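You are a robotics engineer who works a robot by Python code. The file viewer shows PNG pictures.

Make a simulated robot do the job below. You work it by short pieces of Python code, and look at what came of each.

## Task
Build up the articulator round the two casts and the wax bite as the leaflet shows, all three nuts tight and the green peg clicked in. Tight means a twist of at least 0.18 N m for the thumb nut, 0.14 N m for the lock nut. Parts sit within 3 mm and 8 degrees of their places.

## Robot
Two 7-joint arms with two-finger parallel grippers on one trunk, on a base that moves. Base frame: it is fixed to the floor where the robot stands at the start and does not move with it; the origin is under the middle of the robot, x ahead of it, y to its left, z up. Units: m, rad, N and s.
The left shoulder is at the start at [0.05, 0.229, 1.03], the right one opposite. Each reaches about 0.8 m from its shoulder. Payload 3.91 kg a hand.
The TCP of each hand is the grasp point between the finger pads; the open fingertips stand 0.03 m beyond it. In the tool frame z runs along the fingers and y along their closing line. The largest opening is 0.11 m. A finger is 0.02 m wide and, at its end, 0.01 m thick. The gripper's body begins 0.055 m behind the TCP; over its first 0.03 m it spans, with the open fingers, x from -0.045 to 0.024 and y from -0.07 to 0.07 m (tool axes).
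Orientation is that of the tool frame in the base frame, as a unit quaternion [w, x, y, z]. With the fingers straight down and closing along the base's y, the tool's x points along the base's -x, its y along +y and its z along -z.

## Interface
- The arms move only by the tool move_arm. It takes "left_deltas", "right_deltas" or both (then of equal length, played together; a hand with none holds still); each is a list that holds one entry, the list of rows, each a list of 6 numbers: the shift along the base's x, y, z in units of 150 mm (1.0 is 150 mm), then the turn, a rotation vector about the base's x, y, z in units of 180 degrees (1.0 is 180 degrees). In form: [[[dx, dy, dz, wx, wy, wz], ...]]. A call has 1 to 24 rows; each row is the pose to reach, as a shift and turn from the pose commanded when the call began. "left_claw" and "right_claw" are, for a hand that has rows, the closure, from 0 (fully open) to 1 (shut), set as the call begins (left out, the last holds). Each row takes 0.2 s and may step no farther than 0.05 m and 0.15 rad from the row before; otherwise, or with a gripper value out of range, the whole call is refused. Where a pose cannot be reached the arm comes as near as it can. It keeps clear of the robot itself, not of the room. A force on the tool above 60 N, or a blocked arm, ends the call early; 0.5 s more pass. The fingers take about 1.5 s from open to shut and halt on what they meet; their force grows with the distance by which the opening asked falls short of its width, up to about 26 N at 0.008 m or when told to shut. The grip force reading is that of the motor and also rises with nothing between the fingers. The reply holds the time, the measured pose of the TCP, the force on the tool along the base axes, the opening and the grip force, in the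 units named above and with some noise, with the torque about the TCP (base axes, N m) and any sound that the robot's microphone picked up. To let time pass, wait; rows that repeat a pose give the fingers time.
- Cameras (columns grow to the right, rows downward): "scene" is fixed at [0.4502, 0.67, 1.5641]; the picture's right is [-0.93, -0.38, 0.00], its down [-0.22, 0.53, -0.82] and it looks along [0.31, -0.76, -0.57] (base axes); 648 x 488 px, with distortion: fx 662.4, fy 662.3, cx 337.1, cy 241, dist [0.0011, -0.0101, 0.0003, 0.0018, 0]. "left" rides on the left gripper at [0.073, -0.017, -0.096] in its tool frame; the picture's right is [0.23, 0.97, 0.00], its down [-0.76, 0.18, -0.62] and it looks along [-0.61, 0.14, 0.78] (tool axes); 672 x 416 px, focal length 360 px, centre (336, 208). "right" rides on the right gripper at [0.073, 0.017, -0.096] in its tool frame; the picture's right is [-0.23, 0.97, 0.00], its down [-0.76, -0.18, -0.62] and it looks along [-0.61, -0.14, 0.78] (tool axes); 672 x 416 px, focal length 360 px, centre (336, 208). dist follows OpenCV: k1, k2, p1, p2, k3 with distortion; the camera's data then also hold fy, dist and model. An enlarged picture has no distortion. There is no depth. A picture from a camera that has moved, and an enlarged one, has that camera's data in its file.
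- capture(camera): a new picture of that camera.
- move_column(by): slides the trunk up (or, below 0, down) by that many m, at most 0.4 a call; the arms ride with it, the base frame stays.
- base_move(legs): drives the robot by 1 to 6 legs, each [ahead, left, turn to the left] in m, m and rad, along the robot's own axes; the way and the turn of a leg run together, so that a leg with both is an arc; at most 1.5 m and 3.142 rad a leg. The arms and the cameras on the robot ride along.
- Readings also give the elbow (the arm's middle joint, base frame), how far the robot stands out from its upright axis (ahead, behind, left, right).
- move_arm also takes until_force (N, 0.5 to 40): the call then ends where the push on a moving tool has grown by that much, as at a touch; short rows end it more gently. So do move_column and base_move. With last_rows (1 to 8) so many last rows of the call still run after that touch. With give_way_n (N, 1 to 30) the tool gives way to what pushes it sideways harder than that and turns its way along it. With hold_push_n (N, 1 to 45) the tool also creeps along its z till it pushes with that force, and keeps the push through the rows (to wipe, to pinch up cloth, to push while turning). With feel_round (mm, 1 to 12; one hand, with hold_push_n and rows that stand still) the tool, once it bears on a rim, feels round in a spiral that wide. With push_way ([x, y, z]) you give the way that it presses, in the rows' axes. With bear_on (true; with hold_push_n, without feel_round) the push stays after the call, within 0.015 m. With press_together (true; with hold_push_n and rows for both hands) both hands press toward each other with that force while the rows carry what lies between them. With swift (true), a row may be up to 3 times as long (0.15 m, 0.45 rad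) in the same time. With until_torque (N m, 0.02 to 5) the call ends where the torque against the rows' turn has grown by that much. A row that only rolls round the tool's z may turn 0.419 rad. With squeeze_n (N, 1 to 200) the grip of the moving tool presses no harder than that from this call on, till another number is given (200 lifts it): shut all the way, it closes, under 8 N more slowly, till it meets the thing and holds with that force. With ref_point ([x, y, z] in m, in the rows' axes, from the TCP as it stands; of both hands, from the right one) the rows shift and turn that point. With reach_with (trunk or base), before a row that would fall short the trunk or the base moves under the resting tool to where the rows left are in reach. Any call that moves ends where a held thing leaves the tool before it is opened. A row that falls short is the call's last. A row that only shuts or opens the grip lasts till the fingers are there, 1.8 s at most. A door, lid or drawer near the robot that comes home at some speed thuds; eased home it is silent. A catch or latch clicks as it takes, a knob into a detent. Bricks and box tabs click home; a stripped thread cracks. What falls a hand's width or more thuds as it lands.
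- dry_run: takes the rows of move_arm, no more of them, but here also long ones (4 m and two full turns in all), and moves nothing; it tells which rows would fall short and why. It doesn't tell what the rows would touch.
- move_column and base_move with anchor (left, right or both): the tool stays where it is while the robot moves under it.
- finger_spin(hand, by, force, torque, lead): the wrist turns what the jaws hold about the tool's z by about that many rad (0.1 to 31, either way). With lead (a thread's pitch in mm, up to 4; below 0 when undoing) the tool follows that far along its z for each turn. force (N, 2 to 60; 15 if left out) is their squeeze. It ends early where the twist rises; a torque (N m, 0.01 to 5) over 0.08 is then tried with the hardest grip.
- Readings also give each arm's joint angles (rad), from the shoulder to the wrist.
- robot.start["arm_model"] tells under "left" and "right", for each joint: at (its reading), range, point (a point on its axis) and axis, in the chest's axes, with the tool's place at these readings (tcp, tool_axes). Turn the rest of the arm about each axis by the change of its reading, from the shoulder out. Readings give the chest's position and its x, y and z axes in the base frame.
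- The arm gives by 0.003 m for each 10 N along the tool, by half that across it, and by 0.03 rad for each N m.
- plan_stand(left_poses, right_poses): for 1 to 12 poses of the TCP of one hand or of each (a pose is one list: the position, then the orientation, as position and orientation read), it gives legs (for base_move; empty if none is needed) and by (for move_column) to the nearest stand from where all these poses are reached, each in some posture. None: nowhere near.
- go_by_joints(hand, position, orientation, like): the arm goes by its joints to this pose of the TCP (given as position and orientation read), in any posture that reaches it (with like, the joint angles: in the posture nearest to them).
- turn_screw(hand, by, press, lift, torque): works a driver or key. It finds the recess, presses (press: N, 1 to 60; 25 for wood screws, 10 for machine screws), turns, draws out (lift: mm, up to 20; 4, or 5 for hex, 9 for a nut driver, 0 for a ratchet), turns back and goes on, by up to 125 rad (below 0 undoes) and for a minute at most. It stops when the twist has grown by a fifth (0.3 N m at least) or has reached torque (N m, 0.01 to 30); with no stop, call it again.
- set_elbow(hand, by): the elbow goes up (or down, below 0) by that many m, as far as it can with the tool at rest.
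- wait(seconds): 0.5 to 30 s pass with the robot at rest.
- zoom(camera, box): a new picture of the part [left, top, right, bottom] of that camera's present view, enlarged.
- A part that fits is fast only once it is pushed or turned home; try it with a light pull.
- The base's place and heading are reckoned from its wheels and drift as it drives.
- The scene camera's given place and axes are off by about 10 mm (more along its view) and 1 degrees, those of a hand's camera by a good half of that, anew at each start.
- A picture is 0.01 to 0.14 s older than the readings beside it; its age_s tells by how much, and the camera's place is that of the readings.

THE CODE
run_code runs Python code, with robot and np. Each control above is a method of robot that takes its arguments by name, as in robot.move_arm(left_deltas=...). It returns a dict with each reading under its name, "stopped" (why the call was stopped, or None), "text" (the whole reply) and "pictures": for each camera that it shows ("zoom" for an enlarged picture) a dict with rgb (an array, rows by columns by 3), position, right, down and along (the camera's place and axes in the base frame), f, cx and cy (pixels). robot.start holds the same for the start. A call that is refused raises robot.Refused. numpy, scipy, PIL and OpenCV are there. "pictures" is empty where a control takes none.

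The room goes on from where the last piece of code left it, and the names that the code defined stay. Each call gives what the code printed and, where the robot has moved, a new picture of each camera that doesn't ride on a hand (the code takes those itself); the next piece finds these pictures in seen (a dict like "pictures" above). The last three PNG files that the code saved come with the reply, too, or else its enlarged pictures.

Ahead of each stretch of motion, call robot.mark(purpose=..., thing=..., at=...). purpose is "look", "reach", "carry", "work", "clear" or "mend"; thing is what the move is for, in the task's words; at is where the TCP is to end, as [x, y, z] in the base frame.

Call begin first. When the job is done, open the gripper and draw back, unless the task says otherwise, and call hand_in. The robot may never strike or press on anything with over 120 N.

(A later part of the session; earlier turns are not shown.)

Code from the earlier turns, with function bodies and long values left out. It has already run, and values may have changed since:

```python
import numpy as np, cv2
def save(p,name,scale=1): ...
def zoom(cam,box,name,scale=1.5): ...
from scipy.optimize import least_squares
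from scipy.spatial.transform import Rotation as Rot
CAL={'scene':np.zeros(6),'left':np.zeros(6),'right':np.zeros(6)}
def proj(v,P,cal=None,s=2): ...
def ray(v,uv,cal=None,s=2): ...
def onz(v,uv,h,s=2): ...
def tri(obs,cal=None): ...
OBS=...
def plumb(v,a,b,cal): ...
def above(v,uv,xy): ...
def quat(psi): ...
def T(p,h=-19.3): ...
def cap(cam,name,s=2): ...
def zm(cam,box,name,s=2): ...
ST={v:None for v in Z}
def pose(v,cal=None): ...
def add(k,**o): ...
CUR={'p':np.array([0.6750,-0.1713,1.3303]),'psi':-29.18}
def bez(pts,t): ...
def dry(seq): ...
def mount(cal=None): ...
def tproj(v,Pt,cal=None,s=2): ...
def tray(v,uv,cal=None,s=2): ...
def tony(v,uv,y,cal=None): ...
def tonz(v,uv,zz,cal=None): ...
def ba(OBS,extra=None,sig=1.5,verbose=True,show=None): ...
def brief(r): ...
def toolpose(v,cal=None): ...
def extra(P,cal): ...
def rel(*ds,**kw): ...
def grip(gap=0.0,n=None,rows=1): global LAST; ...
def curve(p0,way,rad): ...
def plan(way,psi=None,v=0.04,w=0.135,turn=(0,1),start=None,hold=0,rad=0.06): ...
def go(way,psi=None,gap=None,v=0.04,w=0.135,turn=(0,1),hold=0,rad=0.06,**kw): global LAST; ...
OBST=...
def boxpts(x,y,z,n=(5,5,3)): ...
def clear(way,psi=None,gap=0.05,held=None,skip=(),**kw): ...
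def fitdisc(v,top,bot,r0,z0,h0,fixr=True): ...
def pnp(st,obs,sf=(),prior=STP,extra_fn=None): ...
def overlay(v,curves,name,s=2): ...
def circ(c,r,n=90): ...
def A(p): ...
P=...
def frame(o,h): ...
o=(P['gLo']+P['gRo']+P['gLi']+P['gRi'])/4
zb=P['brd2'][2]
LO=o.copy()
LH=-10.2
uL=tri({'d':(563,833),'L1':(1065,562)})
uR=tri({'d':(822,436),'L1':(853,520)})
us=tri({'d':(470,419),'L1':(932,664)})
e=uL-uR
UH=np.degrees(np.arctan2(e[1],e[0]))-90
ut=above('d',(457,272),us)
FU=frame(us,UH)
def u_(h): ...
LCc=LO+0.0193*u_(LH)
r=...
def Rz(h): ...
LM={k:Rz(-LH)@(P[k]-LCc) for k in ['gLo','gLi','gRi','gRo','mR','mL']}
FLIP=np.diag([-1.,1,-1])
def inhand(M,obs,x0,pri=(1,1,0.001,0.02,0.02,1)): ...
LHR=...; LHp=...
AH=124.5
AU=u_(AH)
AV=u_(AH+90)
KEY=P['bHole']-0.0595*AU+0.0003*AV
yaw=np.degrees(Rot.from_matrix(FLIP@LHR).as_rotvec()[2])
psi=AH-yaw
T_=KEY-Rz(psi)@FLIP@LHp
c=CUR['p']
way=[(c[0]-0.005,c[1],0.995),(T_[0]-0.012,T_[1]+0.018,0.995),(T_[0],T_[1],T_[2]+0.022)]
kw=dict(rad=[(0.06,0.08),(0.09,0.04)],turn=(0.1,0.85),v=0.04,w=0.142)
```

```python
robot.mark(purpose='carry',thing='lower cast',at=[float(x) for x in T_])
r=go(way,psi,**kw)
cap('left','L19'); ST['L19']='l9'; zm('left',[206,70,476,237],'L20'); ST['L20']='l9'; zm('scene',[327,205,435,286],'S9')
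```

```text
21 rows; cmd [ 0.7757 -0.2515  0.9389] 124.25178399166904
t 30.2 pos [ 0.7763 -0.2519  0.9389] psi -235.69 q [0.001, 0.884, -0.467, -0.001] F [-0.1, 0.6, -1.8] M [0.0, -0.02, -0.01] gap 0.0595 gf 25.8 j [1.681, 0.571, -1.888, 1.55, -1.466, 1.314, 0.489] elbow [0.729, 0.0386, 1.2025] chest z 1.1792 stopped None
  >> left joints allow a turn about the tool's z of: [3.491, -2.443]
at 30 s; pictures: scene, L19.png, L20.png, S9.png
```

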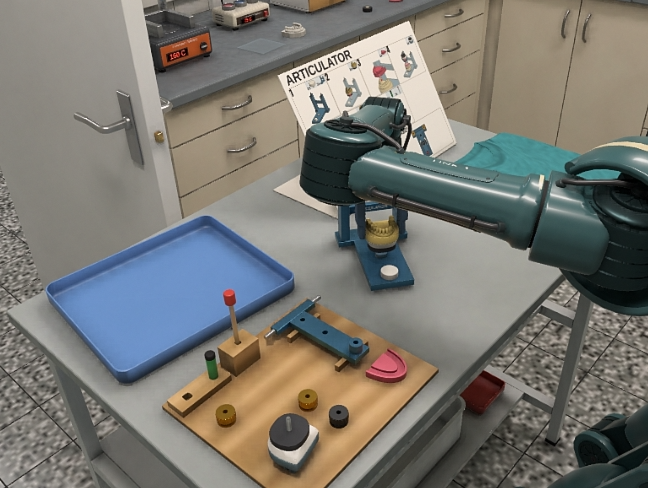

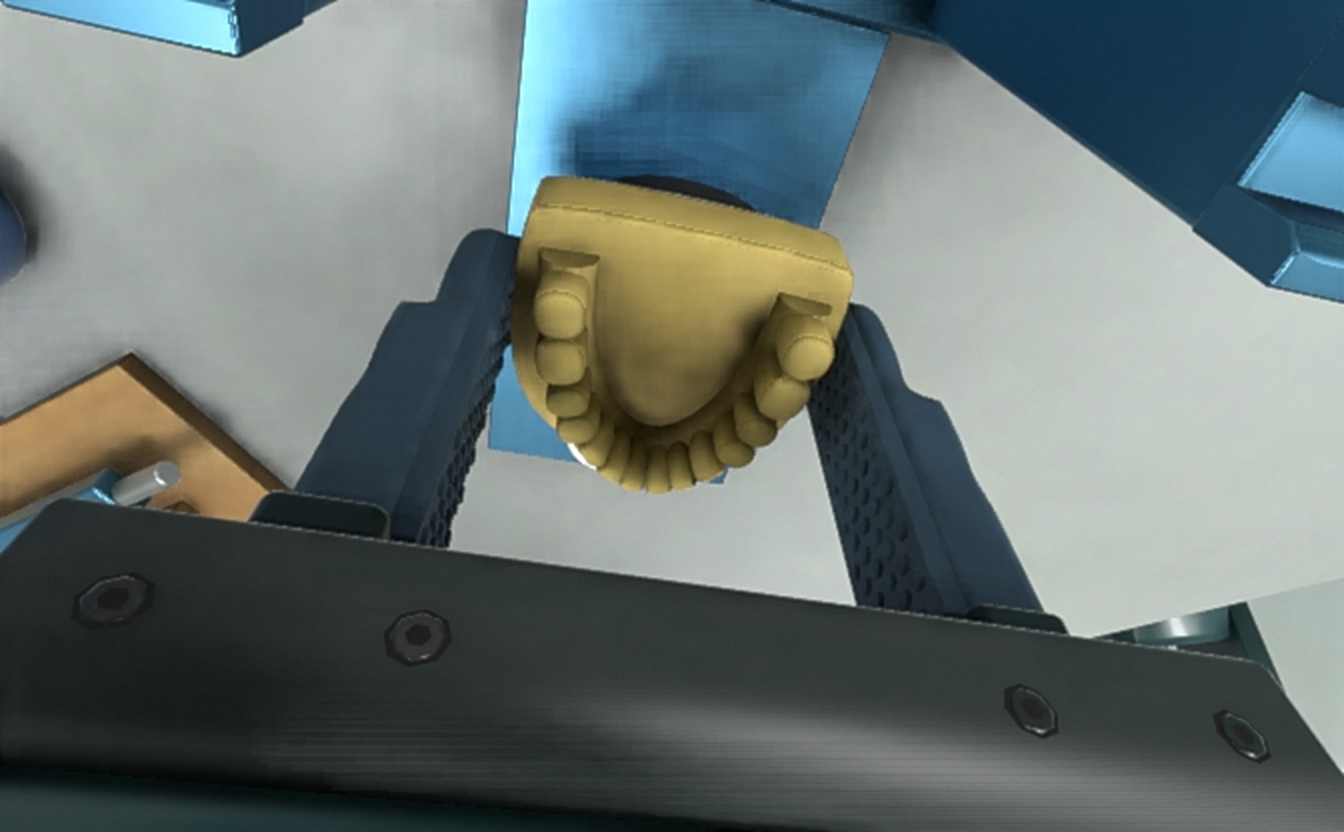

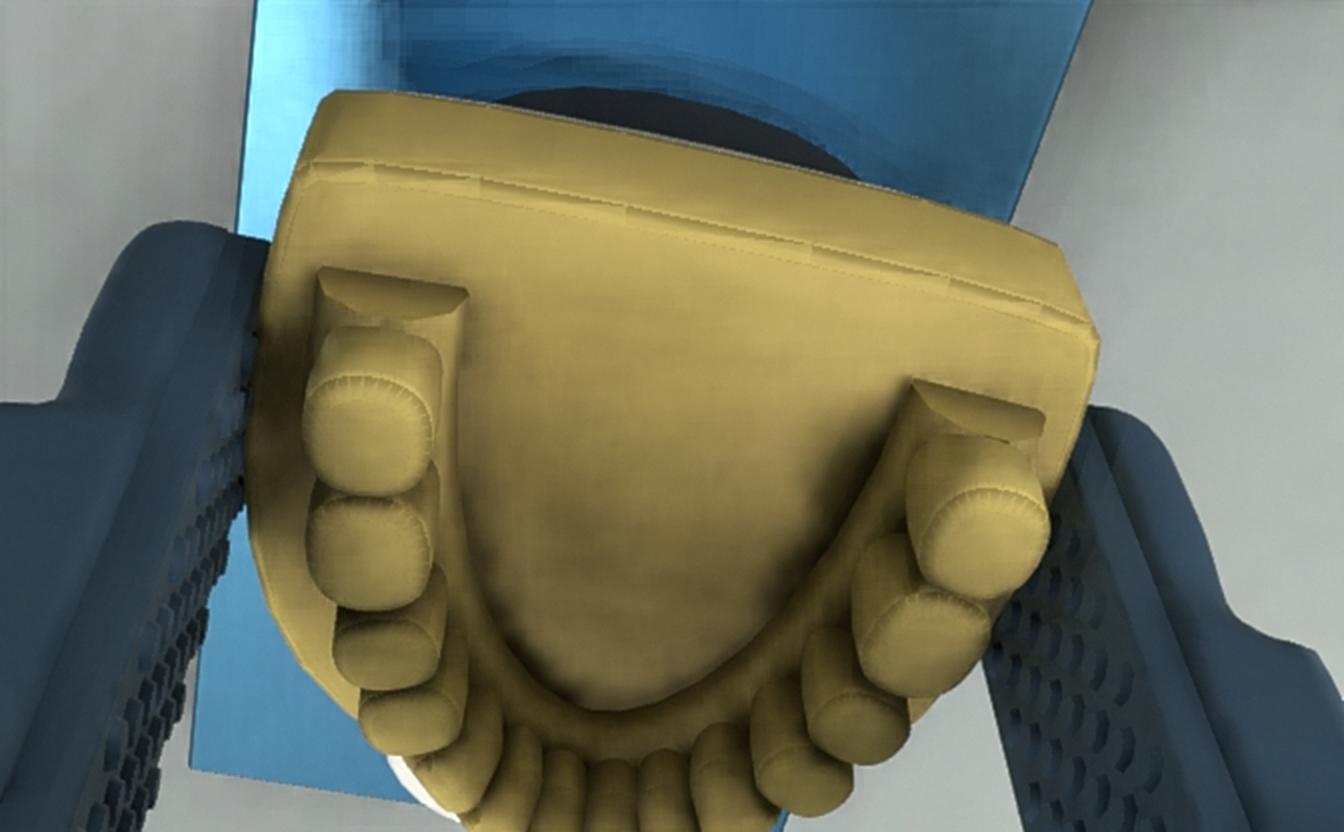

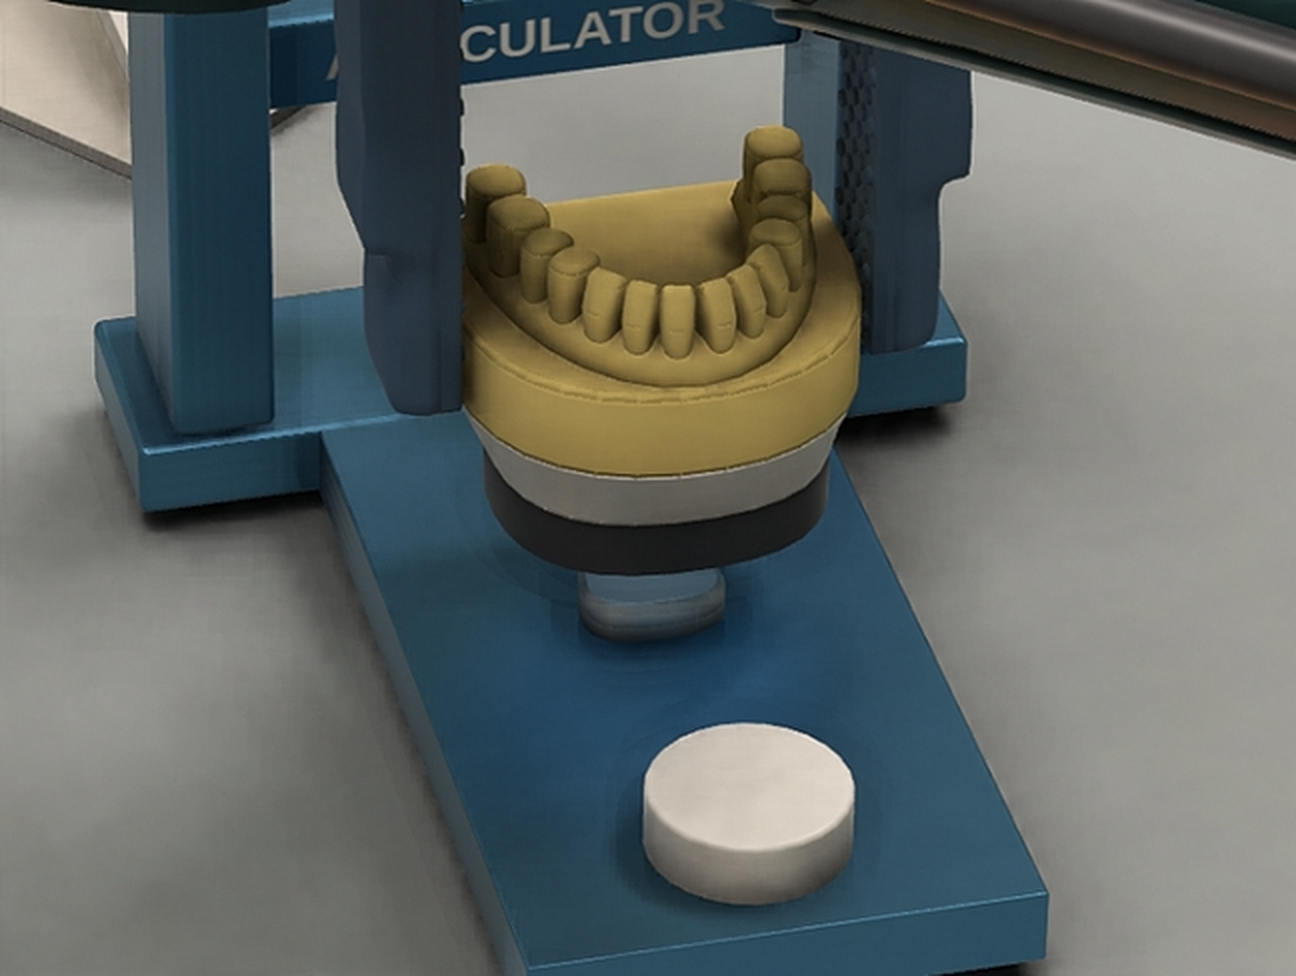

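```python
def held_obs(lv,p,Rm,M,obs):
    def fn(cal):
        t,R=toolpose(lv,cal); return np.concatenate([(proj(v,t+R@(p+Rm@M[k]),cal)-uv)/2 for v,k,uv in obs])
    return fn
pnp('l9',[('L19','bJR',(889,34)),('L19','bFR',(724,484)),('L20','bFL',(190,768)),('L19','brd2',(122,360))],extra_fn=held_obs('L19',LHp,LHR,LM,[('S9','mR',(496,178)),('S9','mL',(772,139))]))
t,R=toolpose('L19'); C=t+R@LHp; Rw=R@LHR; print('tool',t,R[:,2],'cast',C,Rot.from_matrix(Rw).as_euler('ZYX',degrees=True),'to key',KEY-C)
def sup(a,b,n=2.2,N=120):
    th=np.linspace(0,2*np.pi,N,endpoint=False); return np.c_[a*np.sign(np.cos(th))*np.abs(np.cos(th))**(2/n),b*np.sign(np.sin(th))*np.abs(np.sin(th))**(2/n),0*th]
PL=sup(.0235,.0251,2.3)
overlay('S9',[(C+PL@Rw.T,'red'),(circ(KEY+[0,0,.0066],.0097),'yellow')],'o.png')
overlay('L20',[(C+PL@Rw.T,'red')],'o2.png')
```

```text
l9 [-0.0021 -0.0002  0.0006  0.0019 -0.0008  0.0007] res [ 1.3 -0.2 -1.1 -0.3  0.6 -1.8 -2.1  3.5 -0.7 -1.4 -1.1  0.3]
tool [ 0.7744 -0.2506  0.9386] [-0.0034 -0.0012 -1.    ] cast [ 0.772  -0.2472  0.888 ] [124.5142  -1.0739   0.0244] to key [ 0.0014 -0.0009 -0.0217]
at 30 s; pictures: o.png, o2.png
```

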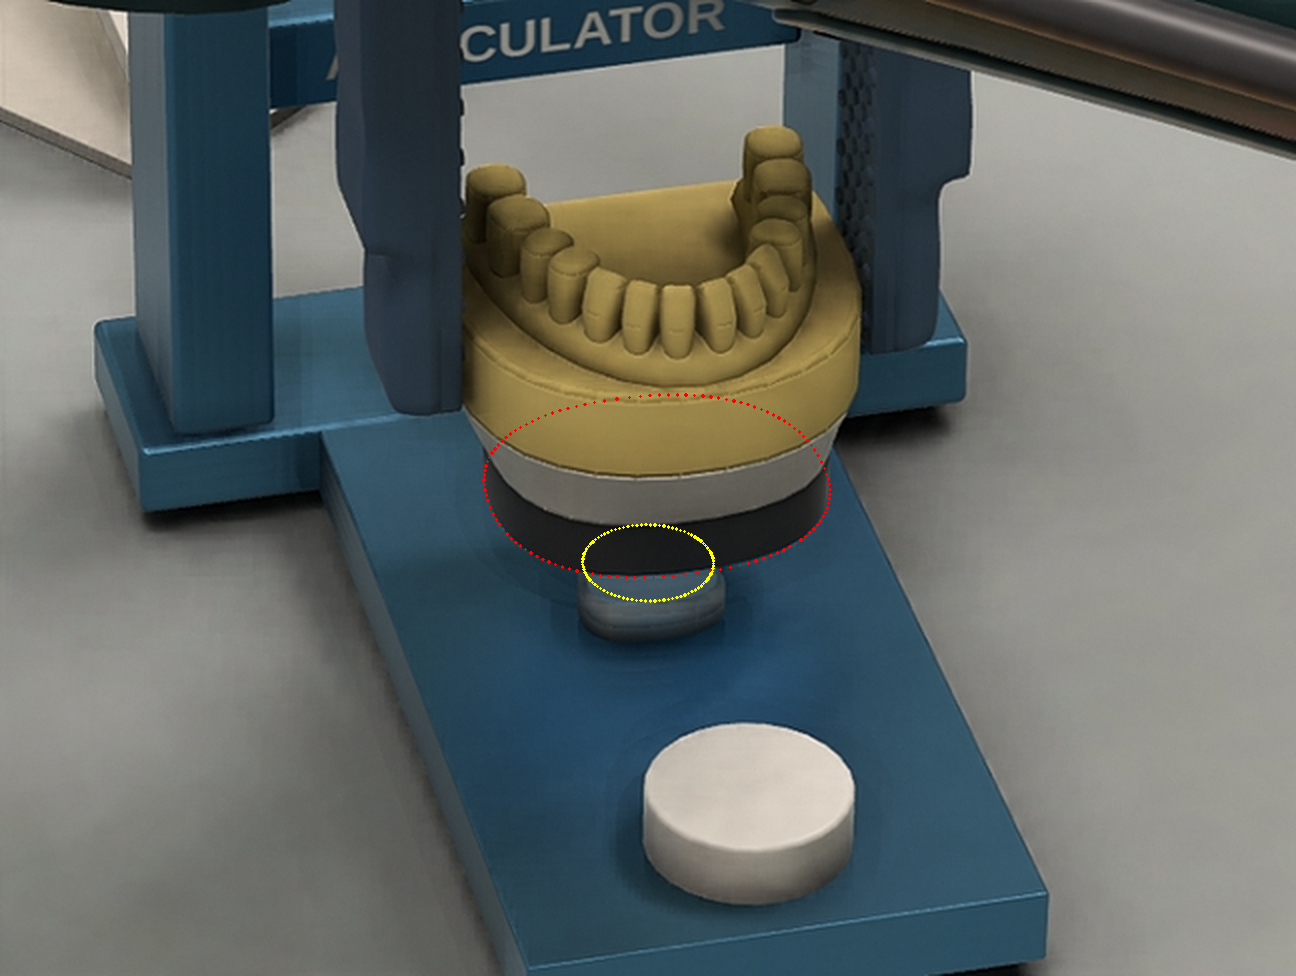

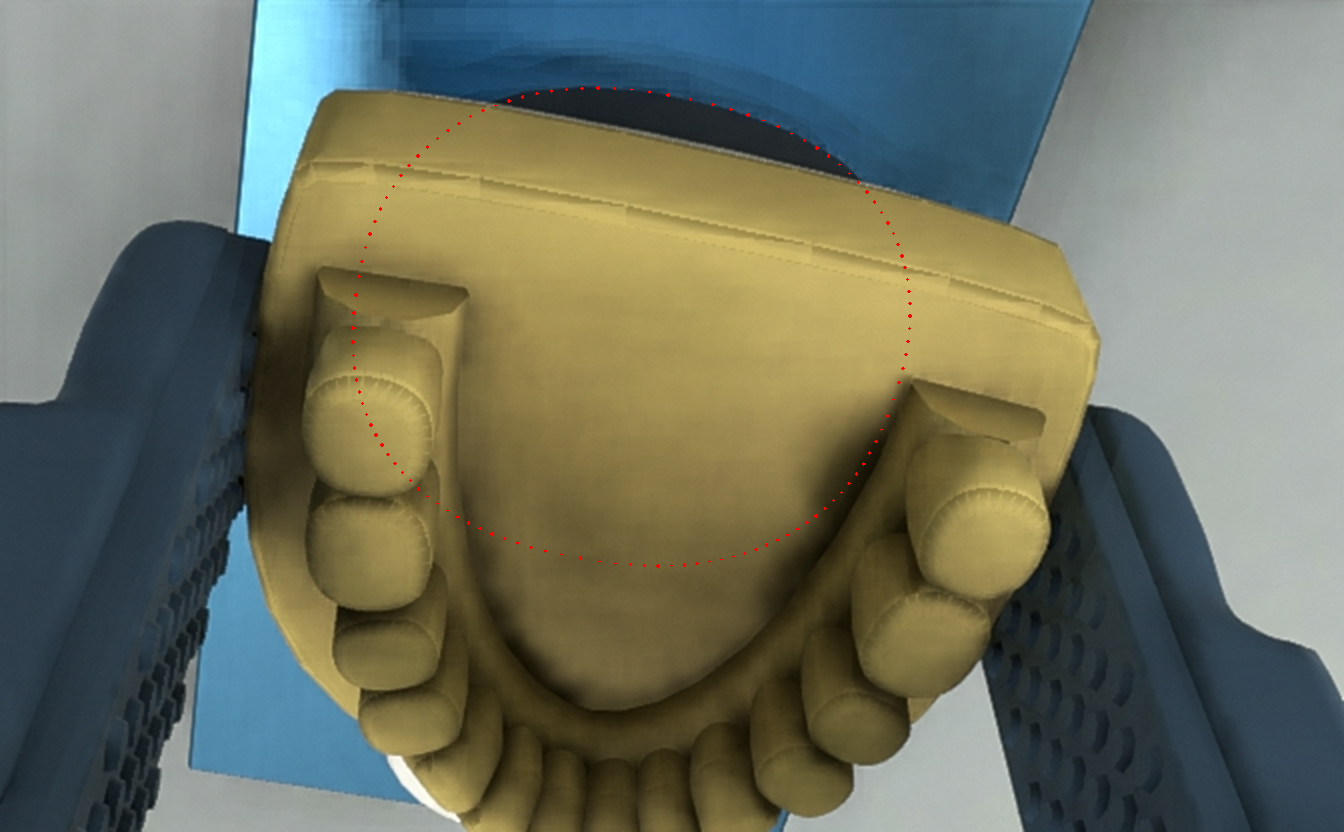

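```python
r=rel((0.0012,-0.0008,-0.006),(0.0012,-0.0008,-0.026),v=0.004,rad=0.002,until_force=6)
cap('left','L21'); ST['L21']='l10'; zm('scene',[327,205,435,286],'S10')
```

```text
9 rows; cmd [ 0.7769 -0.2523  0.9129] 124.25178399166904
t 32.6 pos [ 0.7782 -0.2528  0.9171] psi -235.79 q [0.002, 0.884, -0.468, 0.0] F [0.1, 0.4, 0.4] M [-0.04, -0.06, -0.03] gap 0.0595 gf 26.2 j [1.641, 0.559, -1.899, 1.529, -1.494, 1.279, 0.485] elbow [0.7238, 0.0327, 1.1905] chest z 1.1791 stopped stopped in row 9 (left hand): the force on the tool changed by as much as was asked; the commanded pose now lies on the row's line, as far along as the tool got
  >> left joints allow a turn about the tool's z of: [3.491, -2.443]
  >> stopped in row 9 (left hand): the force on the tool changed by as much as was asked; the commanded pose now lies on the row's line, as far along as the tool got
at 33 s; pictures: scene, L21.png, S10.png
```

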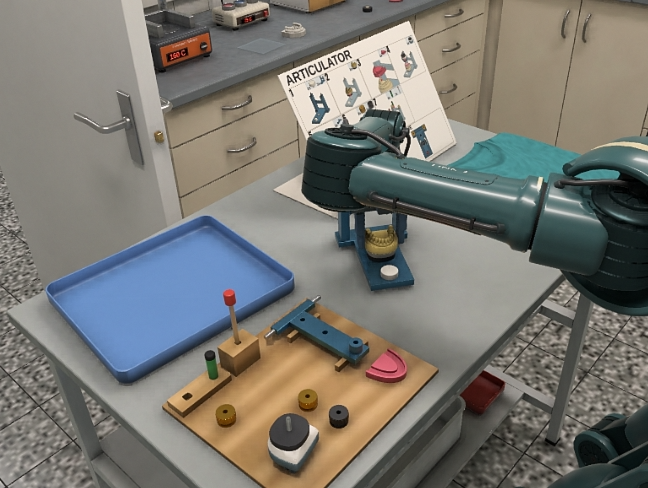

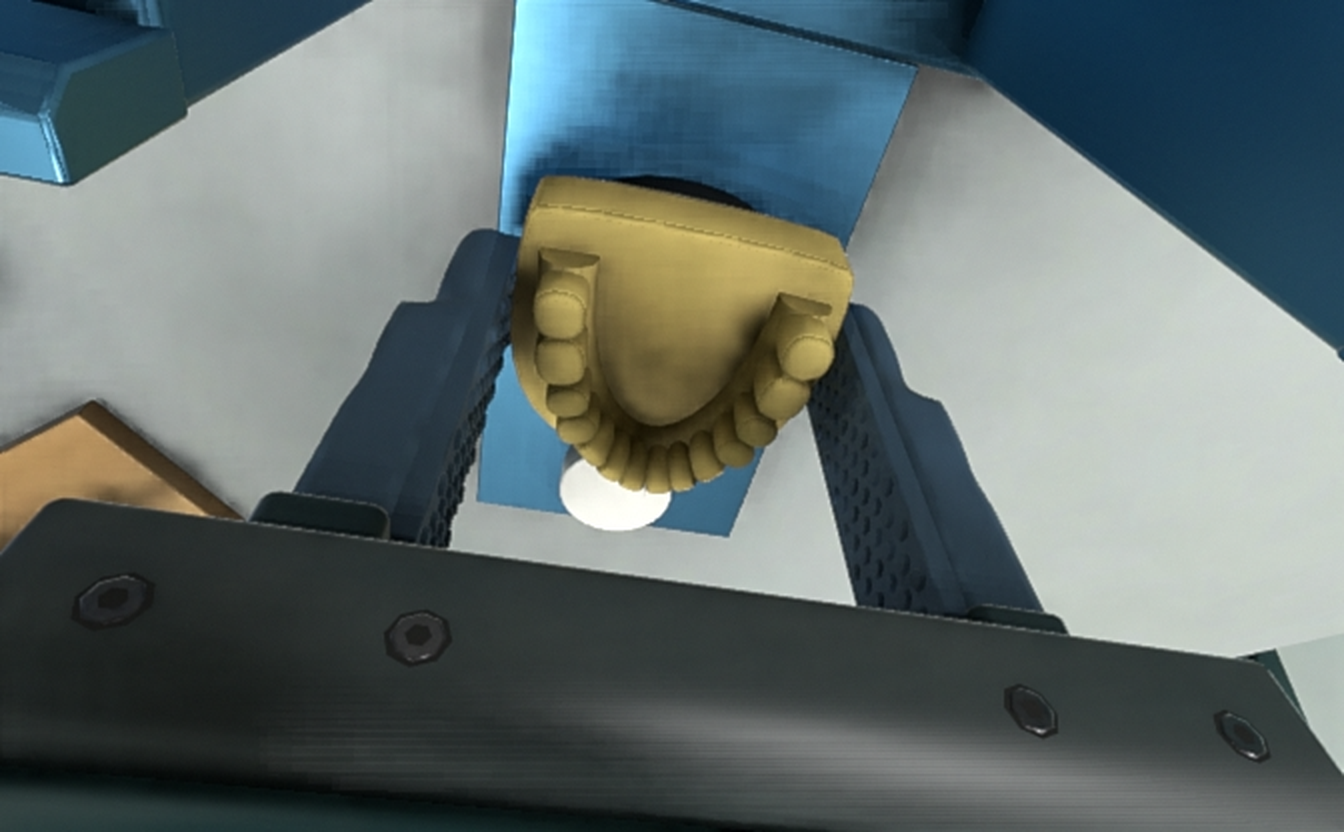

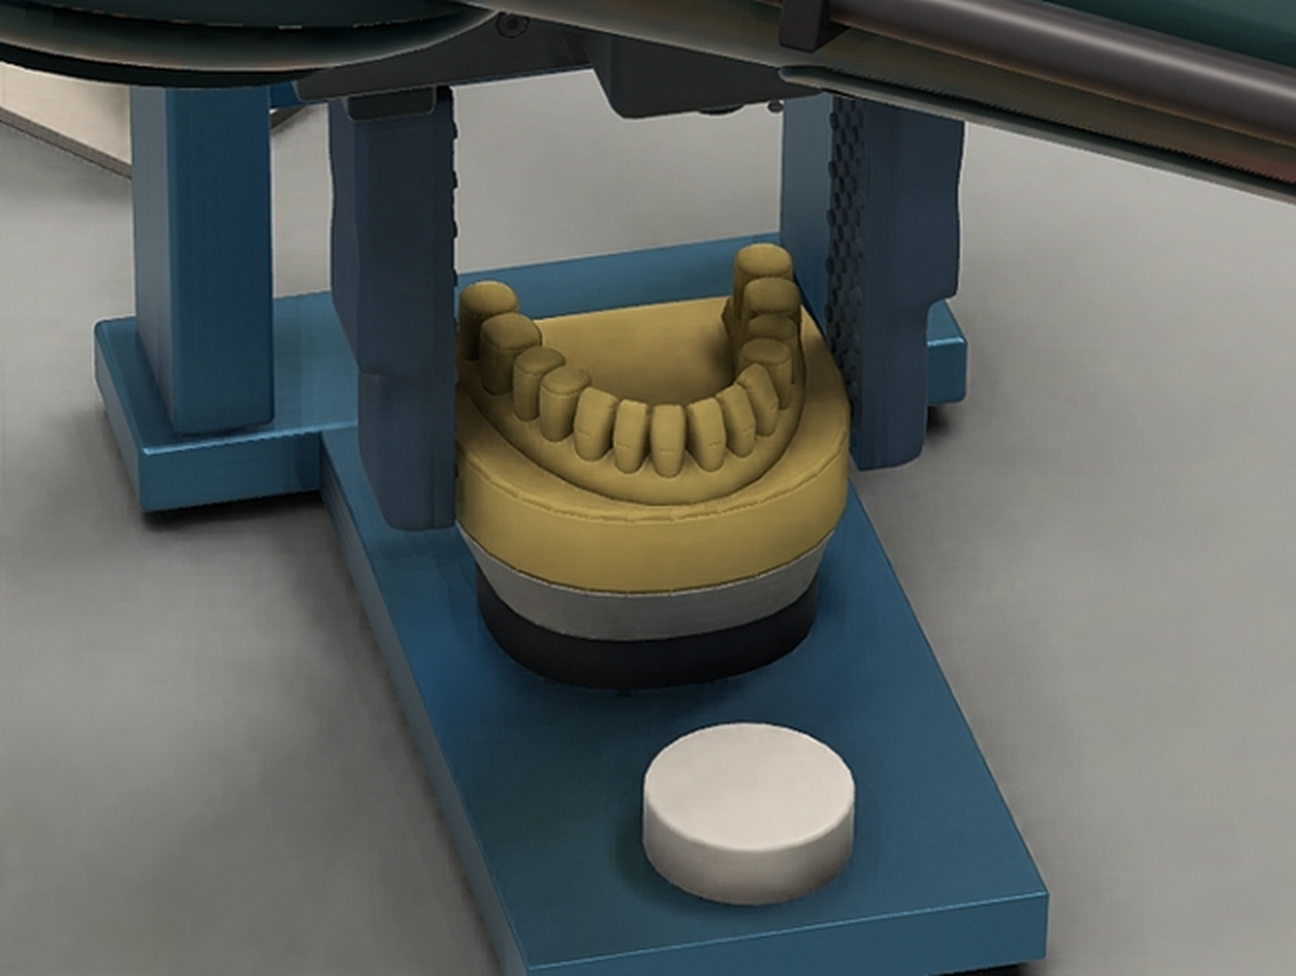

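```python
pnp('l10',[('L21','bJR',(917,67)),('L21','bFR',(729,537)),('L21','bFL',(478,501)),('L21','brd2',(79,413))],extra_fn=held_obs('L21',LHp,LHR,LM,[('S10','mR',(490,294)),('S10','mL',(764,257))]))
t,R=toolpose('L21'); C=t+R@LHp; Rw=R@LHR; print('tool',t,'cast',C,Rot.from_matrix(Rw).as_euler('ZYX',degrees=True),'to key',KEY-C)
FL=frame(LCc,LH)
print('teeth'); TEETH=[]
for uv in [(442,447),(437,555),(446,653),(465,719),(943,550),(897,648),(842,727),(796,780)]:
    q=FL(onz('L16',uv,0.9055)); TEETH.append(q); print((q*1000).round(1))
for a,b in [((440,162),None),((480,137),None),((528,130),None),((410,183),None),((398,215),None),((397,245),None)]:
    q=FL(onz('c',a,0.9055)); TEETH.append(q); print((q*1000).round(1))
w1=tri({'f':(581,344),'R2':(495,328),'L1':(165,297)}); w2=tri({'f':(435,491),'R2':(612,328),'L1':(292,337)}); print(w1,w2)
zw=(w1[2]+w2[2])/2; w1=onz('f',(581,344),zw); w2=onz('f',(435,491),zw); e=w1-w2; WH=(np.degrees(np.arctan2(e[1],e[0]))-90)%360; WO=(w1+w2)/2; print(WO,WH,np.linalg.norm(e))
FW=frame(WO,WH)
for n,pts in [('plateau',[(435,491),(500,520),(570,543),(640,554),(700,551),(740,535),(751,510),(740,472),(700,424),(650,383),(590,346)]),('rim in',[(384,543),(450,575),(540,604),(640,619),(730,615),(800,588),(833,545),(836,505),(812,442),(760,380),(690,326),(628,291)]),('rim out',[(368,556),(450,594),(540,621),(640,635),(730,631),(800,608),(848,562),(862,515),(845,455),(790,385),(720,328),(641,280)])]:
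    print(n,[tuple((FW(onz('f',uv,zw))[:2]*1000).round(1).tolist()) for uv in pts])
```

```text
l10 [-0.0011 -0.      0.0006  0.0009 -0.0002 -0.001 ] res [ 0.7 -0.1 -0.7 -0.  -0.9 -0.6 -0.7  0.8 -0.5 -0.7 -1.4  0.1]
tool [ 0.7756 -0.2515  0.9172] cast [ 0.7733 -0.248   0.8666] [124.4471  -0.9857  -0.0581] to key [ 0.0002  0.     -0.0003]
teeth
[-14.4 -20.8  47.8]
[ -5.5 -19.8  47.8]
[  3.  -17.7  47.8]
[  8.8 -15.2  47.8]
[-14.9  20.5  47.8]
[-5.8 19.4 47.8]
[ 2.4 16.9 47.8]
[ 8.4 14.4 47.8]
[20.2 -2.5 47.8]
[18.8 -8.1 47.8]
[ 14.8 -11.9  47.8]
[21.   1.9 47.8]
[18.9  6.6 47.8]
[16.  10.3 47.8]
[ 0.6842 -0.0126  0.8698] [0.6916 0.0173 0.8693]
[0.6876 0.0025 0.8696] 165.39375509501227 0.030909640553696063
plateau [(-0.0, -15.5), (9.0, -14.7), (17.9, -12.9), (25.6, -9.4), (31.1, -4.8), (33.4, 0.2), (32.2, 4.4), (27.7, 8.9), (19.3, 12.7), (10.6, 14.9), (1.1, 15.8)]
rim in [(0.1, -26.0), (9.4, -25.6), (20.7, -23.1), (31.5, -18.1), (39.7, -11.3), (43.9, -2.8), (43.2, 5.4), (39.9, 11.1), (31.9, 18.2), (21.1, 23.3), (9.0, 26.0), (-0.6, 26.5)]
rim out [(-0.2, -28.9), (11.2, -28.1), (22.2, -25.4), (32.9, -20.2), (41.1, -13.4), (45.7, -5.5), (46.2, 4.1), (43.3, 11.6), (36.3, 18.7), (24.5, 24.7), (12.2, 27.8), (-0.4, 29.1)]
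at 33 s; pictures: none, as the robot has not moved
```

```python
CUR['p']=np.array([0.7769,-0.2523,0.9172])
robot.mark(purpose='clear',thing='lower cast',at=[0.777,-0.252,0.98])
grip(0.072)
del OBST['lower']; OBST['stack']=(0.7735,-0.248,.03,.914)
G=WO+0.007*u_(WH); c=CUR['p']
way=[(c[0],c[1],0.995),(G[0]+0.005,G[1]-0.02,0.985),(G[0]+0.001,G[1]-0.001,0.94)]
kw=dict(rad=[(0.045,0.09),(0.09,0.03)],turn=(0.15,0.9),v=0.04)
m=clear(way,WH,gap=0.078,skip=('stack',),**kw); clear(way,WH,gap=0.078,**kw)
if m>0.008:
    robot.mark(purpose='reach',thing='wax bite',at=[G[0],G[1],0.889])
    go(way,WH,gap=0.078,**kw)
    cap('left','L22'); ST['L22']='l11'; zm('left',[216,10,456,160],'L23'); ST['L23']='l11'; zm('scene',[327,205,435,286],'S11')
```

```text
t 33.2 pos [ 0.7781 -0.2529  0.917 ] psi -235.79 q [0.002, 0.884, -0.468, 0.0] F [-0.5, 0.2, -0.3] M [0.0, -0.02, 0.0] gap 0.0727 gf 0.0 j [1.641, 0.559, -1.899, 1.529, -1.496, 1.279, 0.485] elbow [0.7238, 0.0327, 1.1905] chest z 1.1791 stopped None
  >> left joints allow a turn about the tool's z of: [3.491, -2.443]
11 rows; near: {('body', 'postL'): 0.0289, ('body', 'postR'): 0.0295, ('cam', 'postL'): 0.0137, ('fing', 'arm'): 0.0293}
11 rows; near: {('fing', 'stack'): 0.0088, ('body', 'postL'): 0.0289, ('body', 'postR'): 0.0295, ('cam', 'postL'): 0.0137, ('fing', 'arm'): 0.0293}
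11 rows; cmd [0.6818 0.0033 0.94  ] 165.39375509501227
t 35.9 pos [0.682  0.0044 0.9392] psi -194.48 q [-0.001, 0.992, -0.126, -0.001] F [0.6, 0.6, -0.8] M [-0.03, -0.01, 0.01] gap 0.0776 gf 0.0 j [1.785, 1.517, -1.995, 2.346, -1.709, 1.417, 1.094] elbow [0.5983, 0.2846, 1.1801] chest z 1.18 stopped None
  >> left joints allow a turn about the tool's z of: [4.014, -1.92]
at 36 s; pictures: scene, L22.png, L23.png, S11.png
```

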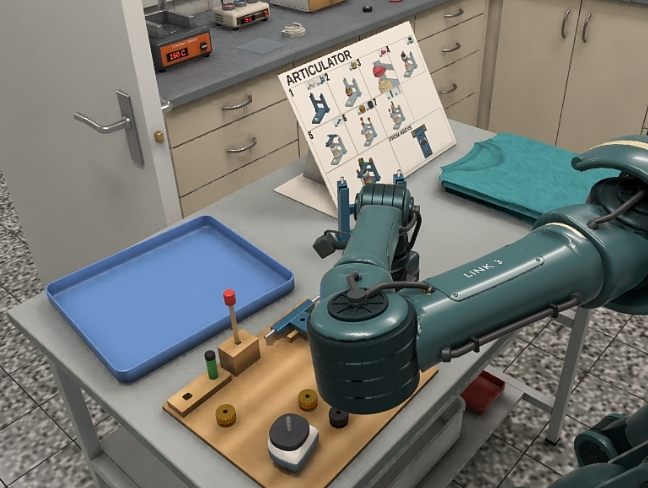

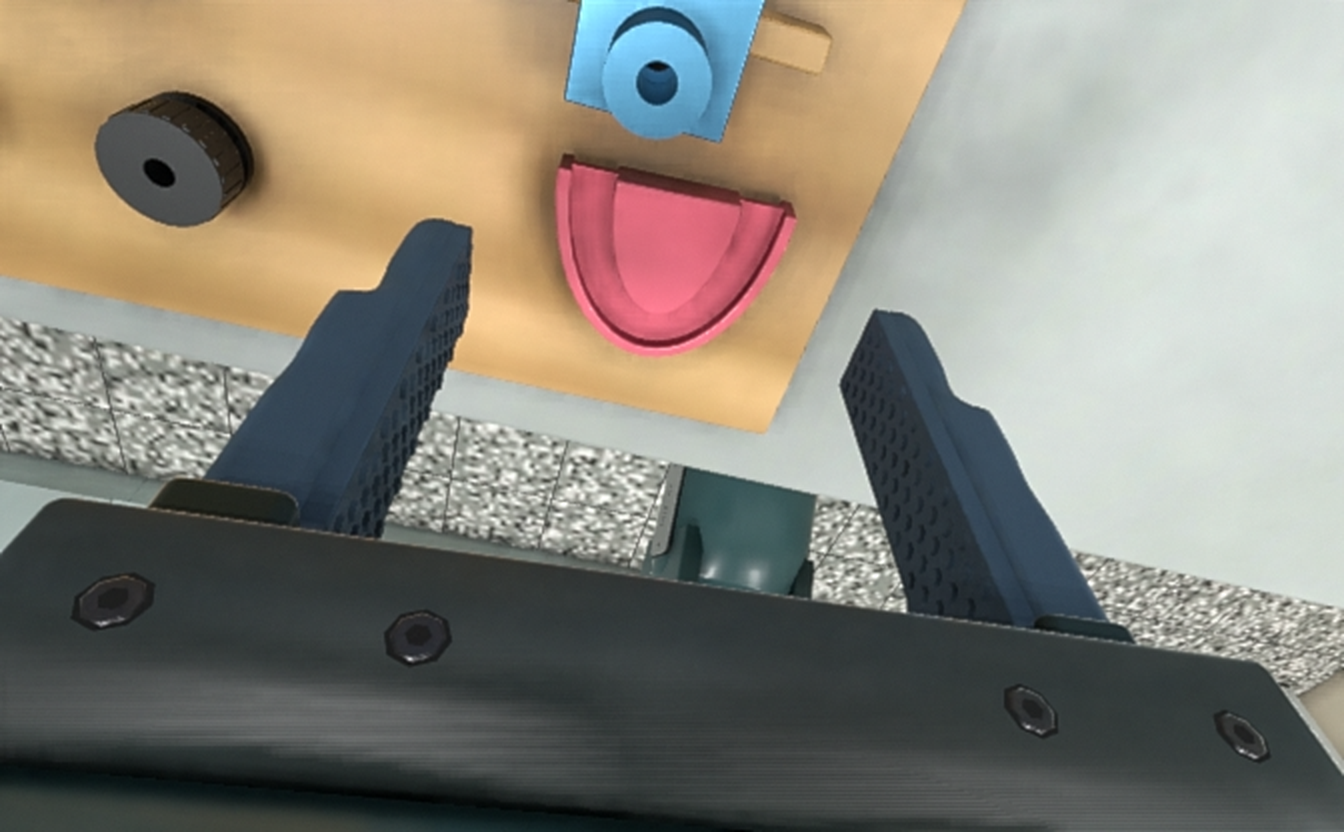

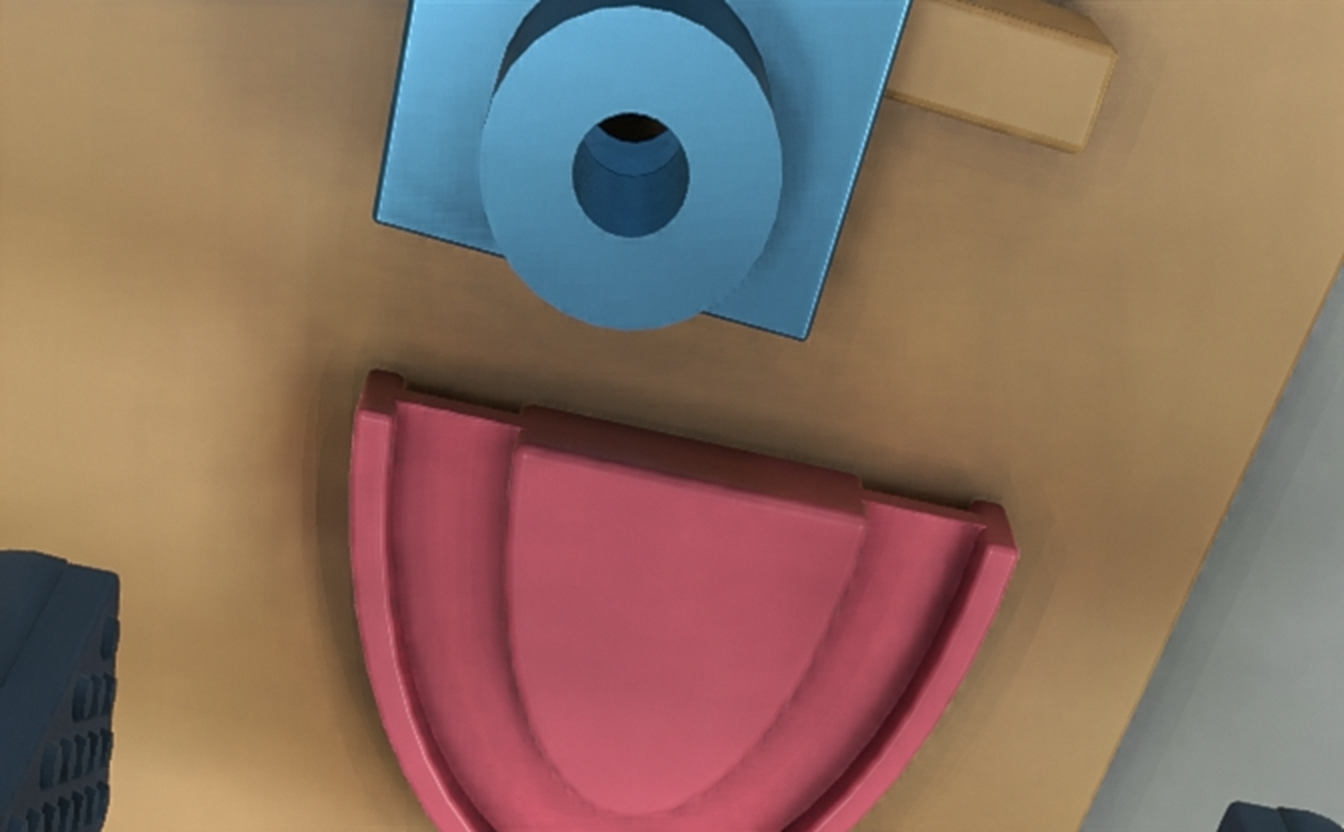

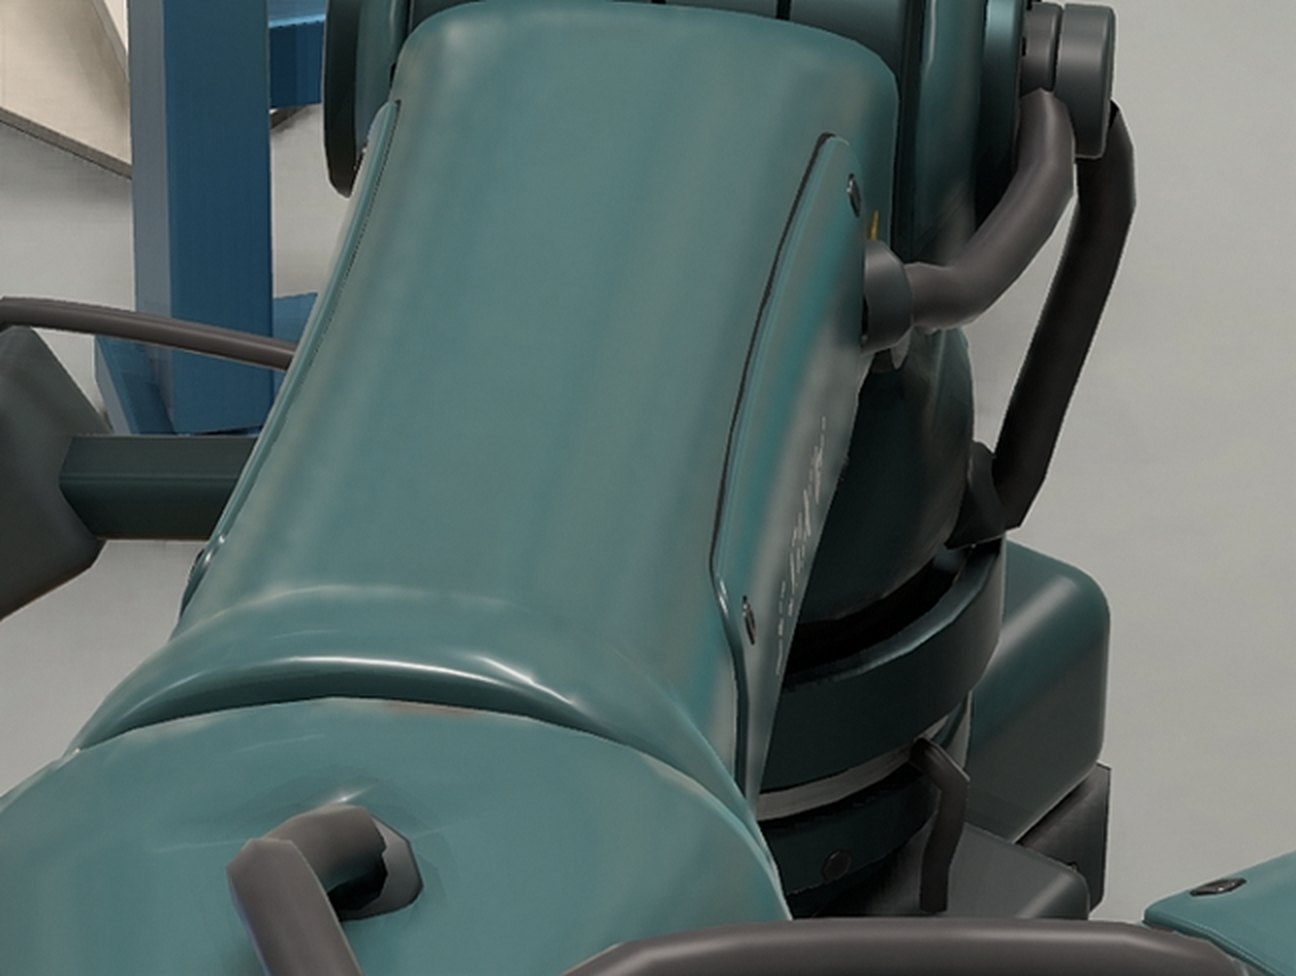

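```python
add('nB',L22=(159,172)); add('brd1',L22=(767,434)); add('aBoss',L23=(631,175)); add('aF2',L23=(374,220)); add('aF1',L23=(806,340))
add('w1',f=(581,344),L23=(866,525),R2=(495,328)); add('w2',f=(435,491),L23=(516,445),R2=(612,328),L1=(292,337))
add('w3',f=(641,279),L23=(1019,554)); add('w4',f=(368,556),L23=(356,413))
add('bJR',L21=(917,67)); add('bFR',L21=(729,537)); add('bFL',L21=(478,501)); add('brd2',L21=(79,413))
cal,P=ba(OBS,extra,show=['bHole','aH1','aH2','aBoss','aF1','aF2','nB','n1','n2','w1','w2','w3','w4','brd1','sL','sR']); CAL.update(cal)
t,R=toolpose('L23'); print('tool',t,CUR)
e=P['w3']-P['w4']; e2=P['w1']-P['w2']; print((np.degrees(np.arctan2(e[1],e[0]))-90)%360,(np.degrees(np.arctan2(e2[1],e2[0]))-90)%360,np.linalg.norm(e))
WH=(np.degrees(np.arctan2(e[1],e[0]))-90)%360; WO=(P['w1']+P['w2']+P['w3']+P['w4'])/4; FW=frame(WO,WH); print(WO,'apex',FW(onz('L22',(655,357),WO[2])))
print('bottom',above('L23',(1000,503),P['w3']),above('f',(368,615),P['w4']))
```

```text
cost 84.1846493783269
scene [ 0.0029 -0.0062  0.011   0.0009 -0.0283  0.0103]
left [-0.0005  0.0003 -0.0002 -0.0054  0.0035  0.0101]
right [ 0.0013 -0.0013  0.0114  0.0046 -0.0016 -0.0004]
drift [ 0.0012 -0.0015  0.      0.      0.      0.0088]
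fing [ 0.      0.0006 -0.0001  0.     -0.     -0.    ]
l0 [-0.0001 -0.      0.0003 -0.0004 -0.0002  0.0001]
l1 [ 0.0004  0.0001  0.0004  0.0002 -0.0003 -0.0015]
l10 [-0.0003 -0.0001  0.0006  0.0002  0.0002 -0.0003]
l11 [-0.0004  0.0008 -0.0004  0.0006  0.0004 -0.0005]
l2 [-0.0004  0.0004  0.0003  0.0004  0.001   0.0007]
l3 [ 0.0005 -0.0001 -0.0008 -0.0004  0.0001 -0.0009]
l4 [ 0.0008  0.0001 -0.0005  0.0005 -0.0004  0.0004]
l5 [-0.0004 -0.0002  0.0007 -0.0005 -0.0001 -0.0001]
l7 [-0.0001 -0.001  -0.0005 -0.0002 -0.0004  0.0013]
r0 [ 0.0001  0.     -0.0002 -0.      0.0002 -0.    ]
fing [ 0.  0. -0.  1.  2.  0.  0.  3.  1.  1. -2. -1.  1. -9.  1.  1. -3. -1.]
sd left [0.0002 0.0004 0.0005 0.0016 0.0014 0.001 ]
bHole [ 0.7404 -0.199   0.8661] [('g', (0, 0)), ('R1', (0, 0)), ('L3', (1, 0)), ('L12', (-1, 0))]
aH1 [ 0.8217 -0.0258  0.88  ] [('e', (1, 0)), ('R2', (0, -1)), ('L5', (0, 0)), ('L11', (0, 0)), ('L15', (1, 1))]
aH2 [ 0.7776 -0.0123  0.88  ] [('e', (1, 0)), ('R2', (0, -1)), ('L1', (0, 0)), ('L5', (0, 0)), ('L11', (0, 1)), ('L15', (0, 1))]
aBoss [0.7202 0.0054 0.8952] [('e', (1, 0)), ('R2', (0, 0)), ('L1', (1, 0)), ('L23', (0, 0))]
aF1 [ 0.7042 -0.0072  0.88  ] [('e', (0, 0)), ('R2', (3, 0)), ('L1', (0, -1)), ('L23', (0, 0))]
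aF2 [0.7139 0.0248 0.88  ] [('e', (1, 2)), ('R2', (1, 2)), ('L1', (-2, 2)), ('L23', (0, 0))]
nB [0.6999 0.1181 0.875 ] [('d', (0, 0)), ('L1', (1, 0)), ('L22', (1, 0))]
n1 [0.7502 0.1079 0.875 ] [('c', (0, 0)), ('L1', (1, -1))]
n2 [0.8409 0.1739 0.875 ] [('c', (0, 0)), ('L5', (-1, 0)), ('L9', (1, 0)), ('L16', (0, 0))]
w1 [ 0.6844 -0.0133  0.8689] [('f', (-1, -1)), ('L23', (0, 0)), ('R2', (-1, -3))]
w2 [0.6922 0.0166 0.8686] [('f', (-2, 1)), ('L23', (0, 1)), ('R2', (-2, 0)), ('L1', (-1, 0))]
w3 [ 0.6812 -0.027   0.8686] [('f', (0, 0)), ('L23', (0, 0))]
w4 [0.6956 0.0298 0.8689] [('f', (0, 0)), ('L23', (0, 0))]
brd1 [ 0.6029 -0.0246  0.8572] [('f', (1, 0)), ('R2', (0, 2)), ('L22', (-1, 0))]
sL [ 0.8614 -0.2833  0.9896] [('h', (0, 1)), ('L4', (0, 0))]
sR [ 0.7758 -0.3425  0.9894] [('h', (0, 0)), ('L4', (0, 0))]
tool [0.6808 0.0041 0.9397] {'p': array([0.6818, 0.0033, 0.94  ]), 'psi': np.float64(165.39375509501227)}
165.7887050448951 165.2861118472381 0.058531125253225735
[0.6884 0.0015 0.8687] apex [0.0469 0.0036 0.    ]
bottom [ 0.6812 -0.0268  0.8572] [0.6956 0.0298 0.859 ]
at 36 s; pictures: none, as the robot has not moved
```

```python
WH=165.6
r=rel((0.0020,-0.0010,-0.015),(0.0020,-0.0010,-0.0503),psi=WH,v=0.02,rad=0.008)
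if not r['stopped'] and abs(r['left_wrist_force'][2])<4: r=grip(0,10)
cap('left','L24'); ST['L24']='l12'; zm('left',[196,80,476,253],'L25'); ST['L25']='l12'
```

```text
4 rows; cmd [0.6838 0.0023 0.8897] 165.6
t 37.1 pos [0.6845 0.0031 0.8892] psi -194.59 q [-0.002, 0.992, -0.127, -0.002] F [0.2, 0.3, 1.2] M [-0.01, 0.01, 0.01] gap 0.0776 gf 0.0 j [1.656, 1.457, -2.063, 2.288, -1.838, 1.267, 1.126] elbow [0.6104, 0.2759, 1.176] chest z 1.18 stopped None
  >> left joints allow a turn about the tool's z of: [4.014, -1.745]
t 38.6 pos [0.6843 0.0033 0.8896] psi -194.59 q [0.002, 0.992, -0.127, 0.001] F [-0.5, -0.4, 0.0] M [-0.01, 0.01, -0.01] gap 0.0582 gf 8.7 j [1.656, 1.464, -2.061, 2.292, -1.84, 1.262, 1.122] elbow [0.6116, 0.2789, 1.1762] chest z 1.18 stopped None
  >> left joints allow a turn about the tool's z of: [4.014, -1.745]
at 39 s; pictures: scene, L24.png, L25.png
```

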